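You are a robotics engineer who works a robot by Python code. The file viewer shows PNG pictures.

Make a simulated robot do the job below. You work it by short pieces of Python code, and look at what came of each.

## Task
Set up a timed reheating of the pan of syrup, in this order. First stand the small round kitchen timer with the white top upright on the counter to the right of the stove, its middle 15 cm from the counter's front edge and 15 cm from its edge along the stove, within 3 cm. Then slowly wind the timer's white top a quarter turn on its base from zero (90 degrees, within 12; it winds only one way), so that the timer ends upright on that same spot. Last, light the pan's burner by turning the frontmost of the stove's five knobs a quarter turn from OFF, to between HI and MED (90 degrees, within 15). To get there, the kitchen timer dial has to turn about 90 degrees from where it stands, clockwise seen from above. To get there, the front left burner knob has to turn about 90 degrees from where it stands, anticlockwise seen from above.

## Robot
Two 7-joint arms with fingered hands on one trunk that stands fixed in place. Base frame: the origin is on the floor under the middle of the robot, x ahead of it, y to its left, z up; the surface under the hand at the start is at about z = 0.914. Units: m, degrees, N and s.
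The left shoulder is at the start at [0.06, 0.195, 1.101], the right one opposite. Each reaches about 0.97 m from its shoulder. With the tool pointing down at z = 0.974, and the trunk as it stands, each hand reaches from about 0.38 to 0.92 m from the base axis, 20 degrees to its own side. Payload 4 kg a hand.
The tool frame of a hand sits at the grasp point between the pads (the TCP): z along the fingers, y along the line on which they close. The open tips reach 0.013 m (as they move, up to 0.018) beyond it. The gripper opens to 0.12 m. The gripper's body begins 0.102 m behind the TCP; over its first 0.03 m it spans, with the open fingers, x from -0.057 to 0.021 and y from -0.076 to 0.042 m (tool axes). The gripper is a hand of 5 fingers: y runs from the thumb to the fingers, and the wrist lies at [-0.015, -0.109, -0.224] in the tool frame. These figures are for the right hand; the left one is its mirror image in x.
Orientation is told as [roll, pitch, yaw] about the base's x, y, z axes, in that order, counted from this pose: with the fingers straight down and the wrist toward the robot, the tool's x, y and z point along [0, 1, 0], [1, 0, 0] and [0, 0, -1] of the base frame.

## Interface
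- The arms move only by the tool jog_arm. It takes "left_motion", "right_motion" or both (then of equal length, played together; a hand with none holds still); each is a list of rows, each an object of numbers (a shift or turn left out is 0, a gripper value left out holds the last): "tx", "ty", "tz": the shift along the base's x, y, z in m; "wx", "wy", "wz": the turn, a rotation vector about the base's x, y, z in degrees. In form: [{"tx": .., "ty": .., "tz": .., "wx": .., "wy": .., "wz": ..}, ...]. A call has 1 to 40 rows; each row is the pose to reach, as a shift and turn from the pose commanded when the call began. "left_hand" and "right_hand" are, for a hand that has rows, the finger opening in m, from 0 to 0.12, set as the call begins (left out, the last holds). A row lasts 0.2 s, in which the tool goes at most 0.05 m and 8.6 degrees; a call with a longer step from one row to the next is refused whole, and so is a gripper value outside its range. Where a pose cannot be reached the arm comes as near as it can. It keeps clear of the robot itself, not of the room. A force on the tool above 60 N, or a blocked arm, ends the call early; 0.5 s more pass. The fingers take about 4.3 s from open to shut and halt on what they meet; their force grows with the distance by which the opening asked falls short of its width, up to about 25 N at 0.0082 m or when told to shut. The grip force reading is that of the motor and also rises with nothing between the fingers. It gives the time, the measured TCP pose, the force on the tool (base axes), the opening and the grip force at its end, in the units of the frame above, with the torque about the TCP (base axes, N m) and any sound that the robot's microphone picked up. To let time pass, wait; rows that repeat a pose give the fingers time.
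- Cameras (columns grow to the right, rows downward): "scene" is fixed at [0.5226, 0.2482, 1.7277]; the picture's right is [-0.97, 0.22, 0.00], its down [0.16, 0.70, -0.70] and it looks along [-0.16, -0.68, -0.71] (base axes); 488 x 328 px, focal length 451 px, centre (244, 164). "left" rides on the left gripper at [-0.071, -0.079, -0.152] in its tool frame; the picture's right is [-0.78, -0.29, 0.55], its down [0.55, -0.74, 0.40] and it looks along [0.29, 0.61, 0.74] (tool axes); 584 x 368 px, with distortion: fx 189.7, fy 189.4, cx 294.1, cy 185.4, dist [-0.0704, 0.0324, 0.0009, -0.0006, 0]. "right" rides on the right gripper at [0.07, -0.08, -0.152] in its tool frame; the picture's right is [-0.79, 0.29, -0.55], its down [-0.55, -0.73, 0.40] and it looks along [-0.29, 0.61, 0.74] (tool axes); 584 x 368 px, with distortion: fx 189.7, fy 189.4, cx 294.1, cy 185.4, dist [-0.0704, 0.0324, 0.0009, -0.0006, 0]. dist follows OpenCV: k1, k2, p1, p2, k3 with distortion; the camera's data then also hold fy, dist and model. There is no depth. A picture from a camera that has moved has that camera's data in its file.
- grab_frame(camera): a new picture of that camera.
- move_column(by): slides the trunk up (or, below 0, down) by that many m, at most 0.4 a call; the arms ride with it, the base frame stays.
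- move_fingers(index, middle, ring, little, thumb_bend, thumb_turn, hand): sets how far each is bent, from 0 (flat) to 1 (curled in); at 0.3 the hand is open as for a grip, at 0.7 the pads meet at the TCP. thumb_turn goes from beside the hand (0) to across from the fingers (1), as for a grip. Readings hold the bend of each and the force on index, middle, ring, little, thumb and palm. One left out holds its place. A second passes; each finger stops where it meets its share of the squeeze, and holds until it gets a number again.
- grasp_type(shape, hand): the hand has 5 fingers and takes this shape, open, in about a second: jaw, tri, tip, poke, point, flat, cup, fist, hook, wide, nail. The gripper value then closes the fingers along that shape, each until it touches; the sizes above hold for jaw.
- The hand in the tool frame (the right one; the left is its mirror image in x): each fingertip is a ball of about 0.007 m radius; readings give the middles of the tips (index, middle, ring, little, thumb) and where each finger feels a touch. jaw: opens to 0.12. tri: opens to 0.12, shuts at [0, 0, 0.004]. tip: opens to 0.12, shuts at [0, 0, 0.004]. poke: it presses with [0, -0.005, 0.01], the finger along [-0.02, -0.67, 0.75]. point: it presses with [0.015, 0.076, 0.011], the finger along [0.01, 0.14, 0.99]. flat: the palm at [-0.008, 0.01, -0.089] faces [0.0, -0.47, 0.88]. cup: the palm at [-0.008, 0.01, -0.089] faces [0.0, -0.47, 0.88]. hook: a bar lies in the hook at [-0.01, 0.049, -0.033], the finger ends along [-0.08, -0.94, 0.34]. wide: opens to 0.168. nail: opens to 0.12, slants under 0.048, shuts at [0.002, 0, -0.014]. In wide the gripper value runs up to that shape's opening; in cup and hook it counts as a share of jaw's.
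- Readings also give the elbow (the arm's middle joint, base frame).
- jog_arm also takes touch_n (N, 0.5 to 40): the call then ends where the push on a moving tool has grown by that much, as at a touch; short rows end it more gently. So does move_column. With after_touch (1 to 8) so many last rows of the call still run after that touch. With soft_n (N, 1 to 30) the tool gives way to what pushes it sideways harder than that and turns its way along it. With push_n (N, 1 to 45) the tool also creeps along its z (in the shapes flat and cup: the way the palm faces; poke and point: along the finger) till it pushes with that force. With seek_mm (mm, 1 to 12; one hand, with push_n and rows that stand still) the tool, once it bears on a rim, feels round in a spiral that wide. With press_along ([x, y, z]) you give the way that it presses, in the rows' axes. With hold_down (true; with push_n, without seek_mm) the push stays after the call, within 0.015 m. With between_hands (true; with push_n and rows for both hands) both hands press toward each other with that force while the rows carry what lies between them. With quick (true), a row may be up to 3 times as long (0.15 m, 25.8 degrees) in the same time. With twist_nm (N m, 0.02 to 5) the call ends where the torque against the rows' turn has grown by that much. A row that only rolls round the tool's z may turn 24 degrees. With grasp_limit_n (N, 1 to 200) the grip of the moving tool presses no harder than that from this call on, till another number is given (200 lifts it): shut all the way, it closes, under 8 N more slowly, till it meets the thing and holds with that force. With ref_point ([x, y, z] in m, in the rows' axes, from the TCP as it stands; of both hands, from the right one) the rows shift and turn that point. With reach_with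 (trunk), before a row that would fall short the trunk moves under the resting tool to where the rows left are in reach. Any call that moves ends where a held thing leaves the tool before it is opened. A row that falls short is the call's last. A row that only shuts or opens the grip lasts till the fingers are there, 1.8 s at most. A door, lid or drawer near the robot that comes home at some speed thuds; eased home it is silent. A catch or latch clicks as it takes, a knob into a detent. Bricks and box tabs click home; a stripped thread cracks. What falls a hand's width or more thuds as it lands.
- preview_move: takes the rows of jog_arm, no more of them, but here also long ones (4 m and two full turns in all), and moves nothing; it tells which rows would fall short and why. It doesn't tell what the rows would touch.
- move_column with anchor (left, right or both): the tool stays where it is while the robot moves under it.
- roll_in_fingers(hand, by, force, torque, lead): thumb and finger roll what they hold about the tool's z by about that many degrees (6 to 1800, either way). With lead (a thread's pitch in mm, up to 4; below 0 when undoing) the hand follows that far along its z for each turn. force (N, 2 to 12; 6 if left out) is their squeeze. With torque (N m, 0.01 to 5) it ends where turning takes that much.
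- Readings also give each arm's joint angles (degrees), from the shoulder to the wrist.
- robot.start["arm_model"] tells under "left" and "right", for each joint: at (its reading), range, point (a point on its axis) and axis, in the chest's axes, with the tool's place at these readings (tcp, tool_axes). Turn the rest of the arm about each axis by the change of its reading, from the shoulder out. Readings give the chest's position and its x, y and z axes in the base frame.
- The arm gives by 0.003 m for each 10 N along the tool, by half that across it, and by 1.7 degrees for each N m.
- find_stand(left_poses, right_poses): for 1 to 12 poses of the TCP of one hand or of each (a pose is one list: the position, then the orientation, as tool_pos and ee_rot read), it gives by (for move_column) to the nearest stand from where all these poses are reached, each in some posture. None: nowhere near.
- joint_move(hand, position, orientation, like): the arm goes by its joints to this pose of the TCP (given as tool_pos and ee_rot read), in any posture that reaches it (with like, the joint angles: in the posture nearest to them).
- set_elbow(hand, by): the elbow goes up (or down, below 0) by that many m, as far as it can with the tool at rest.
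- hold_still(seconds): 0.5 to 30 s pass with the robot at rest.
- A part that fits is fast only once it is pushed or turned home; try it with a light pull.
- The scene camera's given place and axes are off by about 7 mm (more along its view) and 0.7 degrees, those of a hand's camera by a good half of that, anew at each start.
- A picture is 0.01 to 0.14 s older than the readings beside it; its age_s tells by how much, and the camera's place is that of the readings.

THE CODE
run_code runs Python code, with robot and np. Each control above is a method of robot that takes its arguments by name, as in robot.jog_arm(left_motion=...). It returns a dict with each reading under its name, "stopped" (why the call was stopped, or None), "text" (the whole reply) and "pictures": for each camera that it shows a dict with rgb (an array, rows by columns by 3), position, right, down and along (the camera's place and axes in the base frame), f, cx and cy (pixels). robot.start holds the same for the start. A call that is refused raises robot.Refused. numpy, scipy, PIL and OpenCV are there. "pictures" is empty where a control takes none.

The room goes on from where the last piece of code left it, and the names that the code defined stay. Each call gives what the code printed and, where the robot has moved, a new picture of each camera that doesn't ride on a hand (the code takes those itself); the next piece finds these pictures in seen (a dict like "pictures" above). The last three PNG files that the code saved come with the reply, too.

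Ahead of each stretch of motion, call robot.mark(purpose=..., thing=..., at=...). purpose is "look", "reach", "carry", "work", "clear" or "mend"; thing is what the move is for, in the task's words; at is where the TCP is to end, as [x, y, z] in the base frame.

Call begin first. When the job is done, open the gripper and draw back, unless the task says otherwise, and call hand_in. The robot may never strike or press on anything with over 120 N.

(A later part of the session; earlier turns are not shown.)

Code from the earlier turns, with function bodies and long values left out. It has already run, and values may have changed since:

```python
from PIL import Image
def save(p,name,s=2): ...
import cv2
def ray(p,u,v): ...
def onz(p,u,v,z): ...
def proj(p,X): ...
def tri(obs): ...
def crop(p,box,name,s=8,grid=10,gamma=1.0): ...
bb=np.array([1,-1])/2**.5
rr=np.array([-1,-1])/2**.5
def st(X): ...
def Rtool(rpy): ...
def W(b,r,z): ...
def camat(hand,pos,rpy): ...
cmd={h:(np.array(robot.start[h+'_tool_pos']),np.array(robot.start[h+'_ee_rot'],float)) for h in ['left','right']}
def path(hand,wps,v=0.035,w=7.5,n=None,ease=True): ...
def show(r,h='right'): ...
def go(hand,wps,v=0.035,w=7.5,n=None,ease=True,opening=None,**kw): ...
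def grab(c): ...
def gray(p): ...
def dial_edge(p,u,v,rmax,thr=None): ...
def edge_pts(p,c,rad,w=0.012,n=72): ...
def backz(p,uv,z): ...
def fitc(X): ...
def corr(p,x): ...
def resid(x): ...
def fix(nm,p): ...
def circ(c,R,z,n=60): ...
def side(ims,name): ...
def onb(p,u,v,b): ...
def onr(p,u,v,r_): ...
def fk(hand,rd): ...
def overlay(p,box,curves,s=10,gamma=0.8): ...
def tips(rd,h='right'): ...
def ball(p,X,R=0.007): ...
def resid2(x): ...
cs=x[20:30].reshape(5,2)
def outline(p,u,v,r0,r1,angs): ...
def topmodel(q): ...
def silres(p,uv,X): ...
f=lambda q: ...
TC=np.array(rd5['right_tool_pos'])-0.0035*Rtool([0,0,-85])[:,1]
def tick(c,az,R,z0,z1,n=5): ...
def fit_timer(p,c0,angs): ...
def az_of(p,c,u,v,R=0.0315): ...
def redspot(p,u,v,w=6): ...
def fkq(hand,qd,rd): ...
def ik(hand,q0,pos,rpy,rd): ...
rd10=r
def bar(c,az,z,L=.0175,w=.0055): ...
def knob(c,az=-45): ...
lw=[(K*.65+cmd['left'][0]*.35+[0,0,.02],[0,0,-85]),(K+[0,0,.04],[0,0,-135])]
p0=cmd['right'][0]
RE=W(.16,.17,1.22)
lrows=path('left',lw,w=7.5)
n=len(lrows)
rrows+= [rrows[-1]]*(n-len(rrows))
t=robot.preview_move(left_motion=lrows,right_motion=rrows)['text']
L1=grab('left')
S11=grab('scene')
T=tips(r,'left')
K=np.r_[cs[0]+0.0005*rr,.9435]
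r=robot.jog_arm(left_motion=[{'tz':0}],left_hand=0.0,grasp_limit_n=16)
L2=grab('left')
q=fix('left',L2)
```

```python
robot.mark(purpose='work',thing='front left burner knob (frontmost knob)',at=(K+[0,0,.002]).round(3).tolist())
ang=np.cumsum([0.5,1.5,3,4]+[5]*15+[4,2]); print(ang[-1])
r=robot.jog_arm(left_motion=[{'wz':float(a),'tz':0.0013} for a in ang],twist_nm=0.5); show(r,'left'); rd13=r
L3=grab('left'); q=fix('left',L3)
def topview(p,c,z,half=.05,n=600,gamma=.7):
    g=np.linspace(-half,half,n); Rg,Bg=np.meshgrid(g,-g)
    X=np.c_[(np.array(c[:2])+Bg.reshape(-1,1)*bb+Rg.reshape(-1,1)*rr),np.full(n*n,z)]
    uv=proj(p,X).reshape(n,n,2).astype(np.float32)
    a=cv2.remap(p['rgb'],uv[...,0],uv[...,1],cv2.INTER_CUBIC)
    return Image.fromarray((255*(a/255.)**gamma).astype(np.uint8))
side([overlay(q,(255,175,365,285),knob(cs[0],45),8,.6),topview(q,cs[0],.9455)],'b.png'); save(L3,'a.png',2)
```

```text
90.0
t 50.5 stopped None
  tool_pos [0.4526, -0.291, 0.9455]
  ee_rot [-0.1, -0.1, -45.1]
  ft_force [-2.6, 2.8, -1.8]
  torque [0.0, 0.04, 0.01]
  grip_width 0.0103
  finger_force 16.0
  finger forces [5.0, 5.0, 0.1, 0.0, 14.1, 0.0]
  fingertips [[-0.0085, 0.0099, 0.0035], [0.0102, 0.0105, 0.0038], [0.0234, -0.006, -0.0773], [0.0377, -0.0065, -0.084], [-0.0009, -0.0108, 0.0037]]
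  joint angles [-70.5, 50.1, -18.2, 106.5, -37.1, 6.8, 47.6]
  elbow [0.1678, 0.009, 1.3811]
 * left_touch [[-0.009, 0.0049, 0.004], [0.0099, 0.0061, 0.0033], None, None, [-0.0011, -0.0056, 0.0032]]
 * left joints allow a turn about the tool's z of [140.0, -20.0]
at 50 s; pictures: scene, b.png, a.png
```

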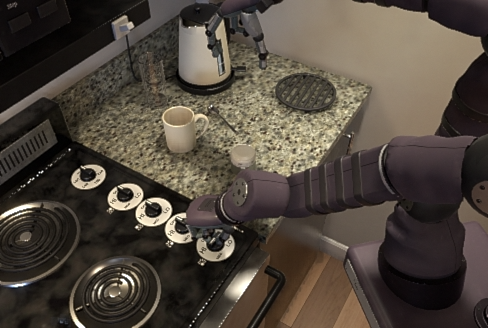

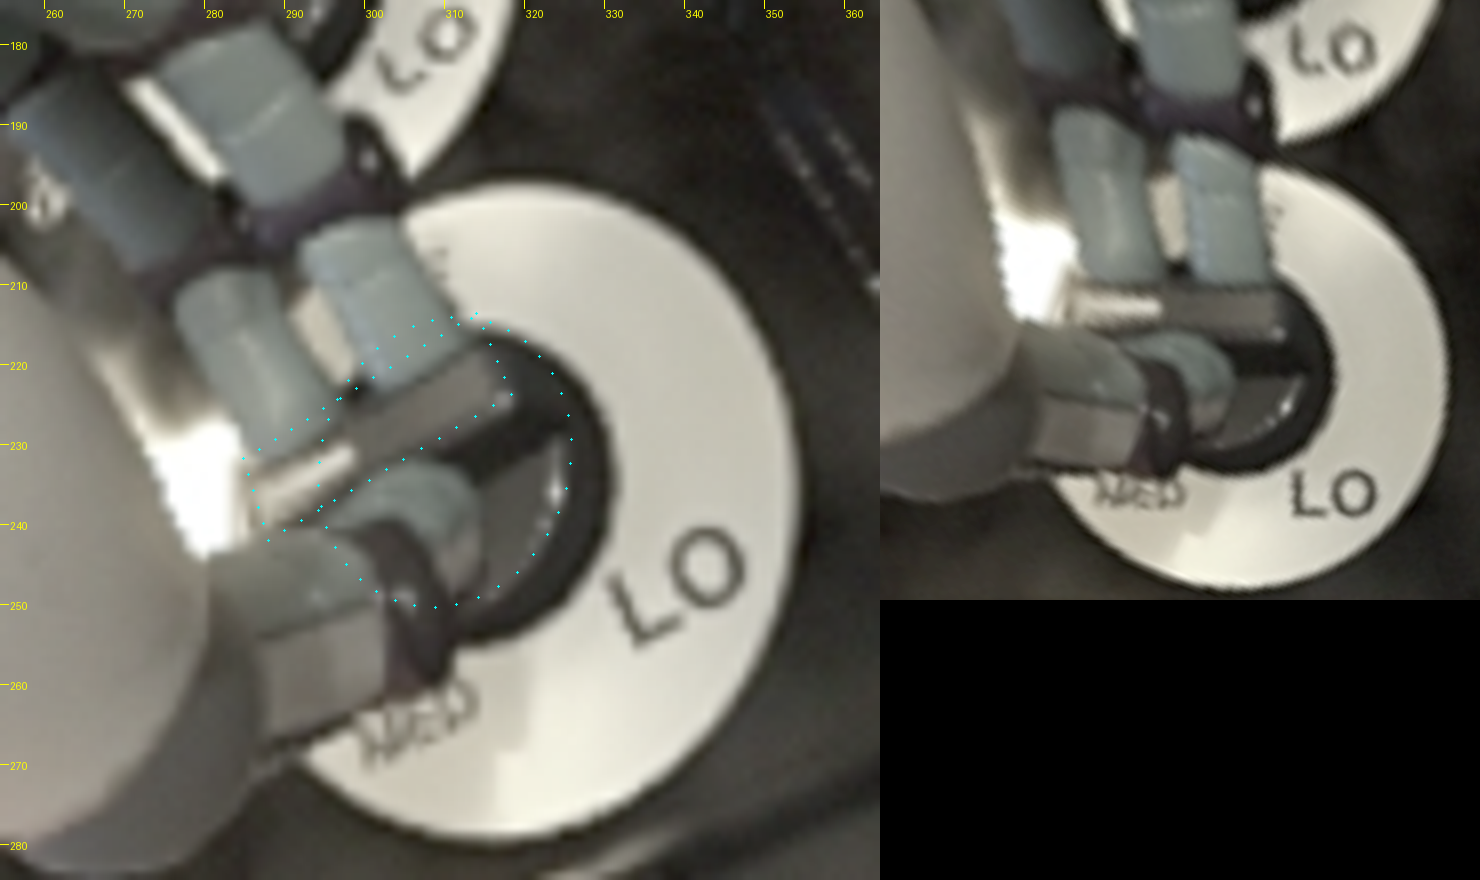

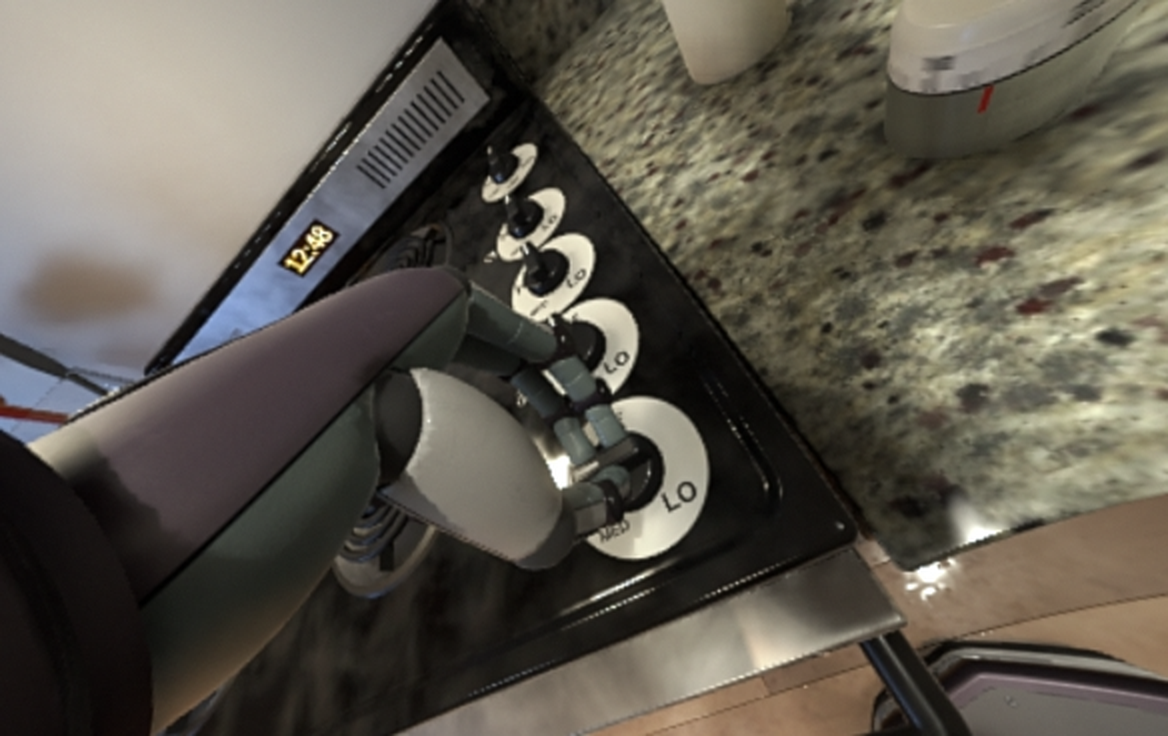

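```python
cmd['left']=(np.array(rd13['left_tool_pos']),np.array([0,0,-45.])); p0=cmd['left'][0]
LE=W(.05,-.22,1.2)
rows=[dict(tz=0.0)]+path('left',[(p0+[0,0,.05],[0,0,-45]),(LE,[0,0,-45])],v=.03)
t=robot.preview_move(left_motion=rows)['text']; print(t); assert t.startswith('every row')
robot.mark(purpose='clear',thing='front left burner knob (frontmost knob)',at=LE.round(3).tolist())
r=robot.jog_arm(left_motion=rows,left_hand=0.04); show(r,'left')
L4=grab('left'); R14=grab('right'); S14=grab('scene')
save(L4,'a.png',2); save(R14,'c.png',2)
def unwrap(p,c,a0=20,a1=170,R=.0315):
    A,Z=np.meshgrid(np.radians(np.linspace(a0,a1,750)),np.linspace(.975,.914,400))
    X=np.c_[c[0]+R*np.cos(A.ravel()),c[1]+R*np.sin(A.ravel()),Z.ravel()]
    uv=proj(p,X).reshape(400,750,2).astype(np.float32)
    return Image.fromarray((255*(cv2.remap(p['rgb'],uv[...,0],uv[...,1],cv2.INTER_CUBIC)/255.)**.7).astype(np.uint8))
c,e=fit_timer(fix('right',R14),np.array([.341,-.506]),np.r_[0:360:8]); print('timer',c,st(np.r_[c,0])[:2]-[-.0105,.005],e)
side([topview(fix('left',L4),cs[0],.9455,n=400),topview(fix('right',R14),cs[0],.9455,n=400),unwrap(fix('left',L3),[.341,-.506])],'b.png')
```

```text
every row is in reach
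left fingertips at the last pose, as now bent (base frame): [[0.541, -0.188, 1.196], [0.555, -0.176, 1.197], [0.553, -0.154, 1.278], [0.562, -0.144, 1.284], [0.532, -0.169, 1.197]]
t 55.5 stopped None
  tool_pos [0.5394, -0.1751, 1.199]
  ee_rot [-0.1, 0.0, -45.1]
  ft_force [-0.5, -0.6, 0.1]
  torque [-0.01, 0.01, -0.02]
  grip_width 0.0405
  finger_force 0.1
  finger forces [0.0, 0.1, 0.0, 0.0, 0.0, 0.0]
  fingertips [[-0.0095, 0.0269, 0.0041], [0.009, 0.0275, 0.0057], [0.0234, -0.0101, -0.0668], [0.0372, -0.0113, -0.0733], [0.0003, -0.0289, 0.0033]]
  joint angles [-43.6, 28.9, 6.9, 84.0, -23.6, 46.8, 12.5]
  elbow [0.2027, 0.1599, 1.421]
 * left joints allow a turn about the tool's z of [80.0, -110.0]
timer [ 0.3415 -0.5049] [0.1529 0.1494] 0.3825349480085265
at 56 s; pictures: scene, a.png, c.png, b.png
```

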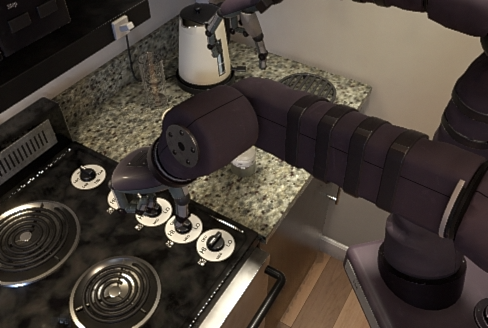

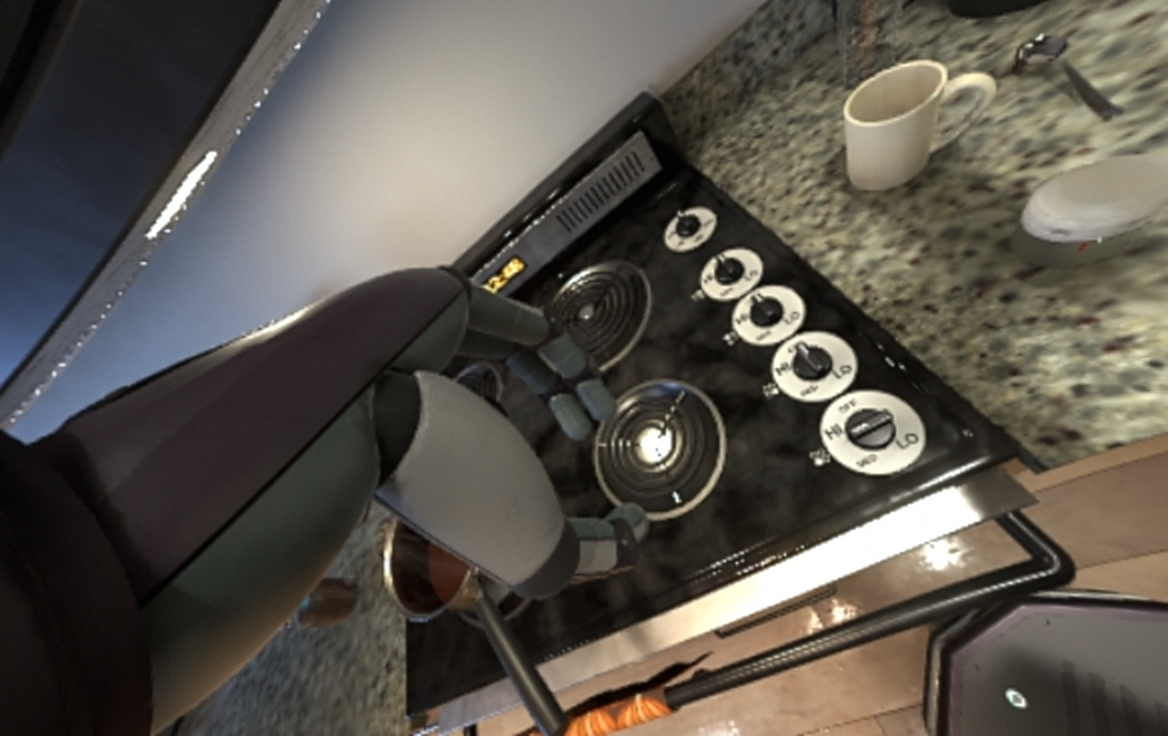

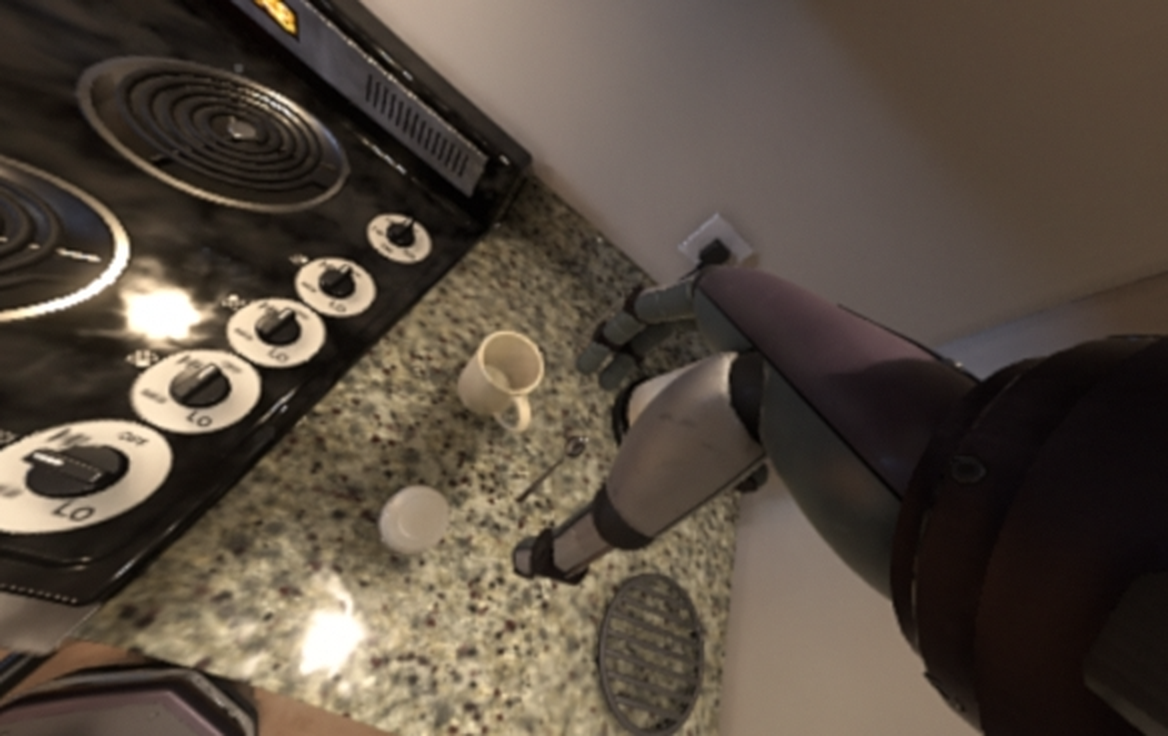

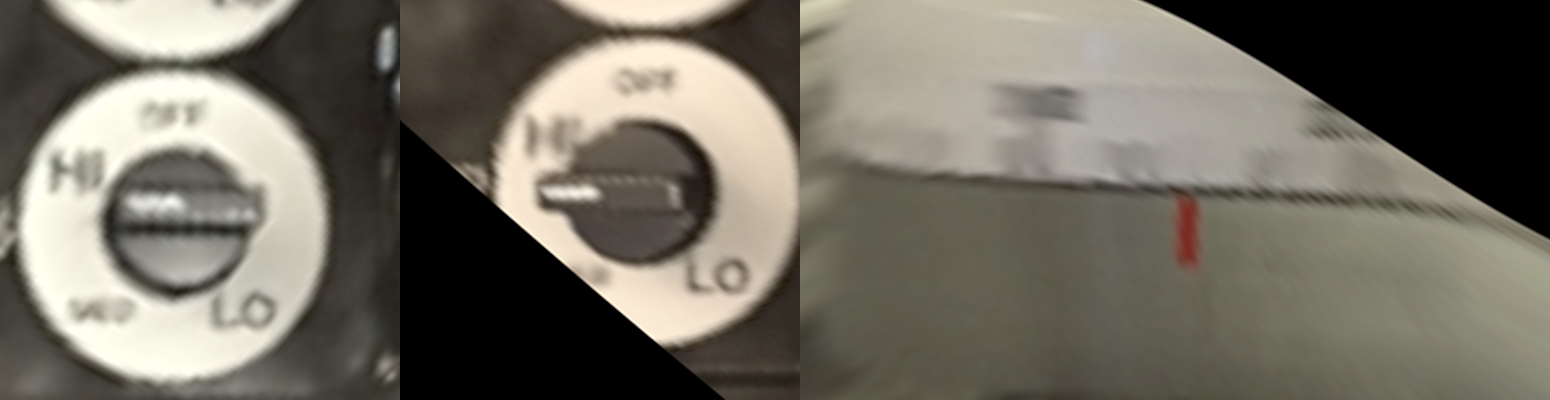

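Request:
hand_in()

```text
Handed in.
```

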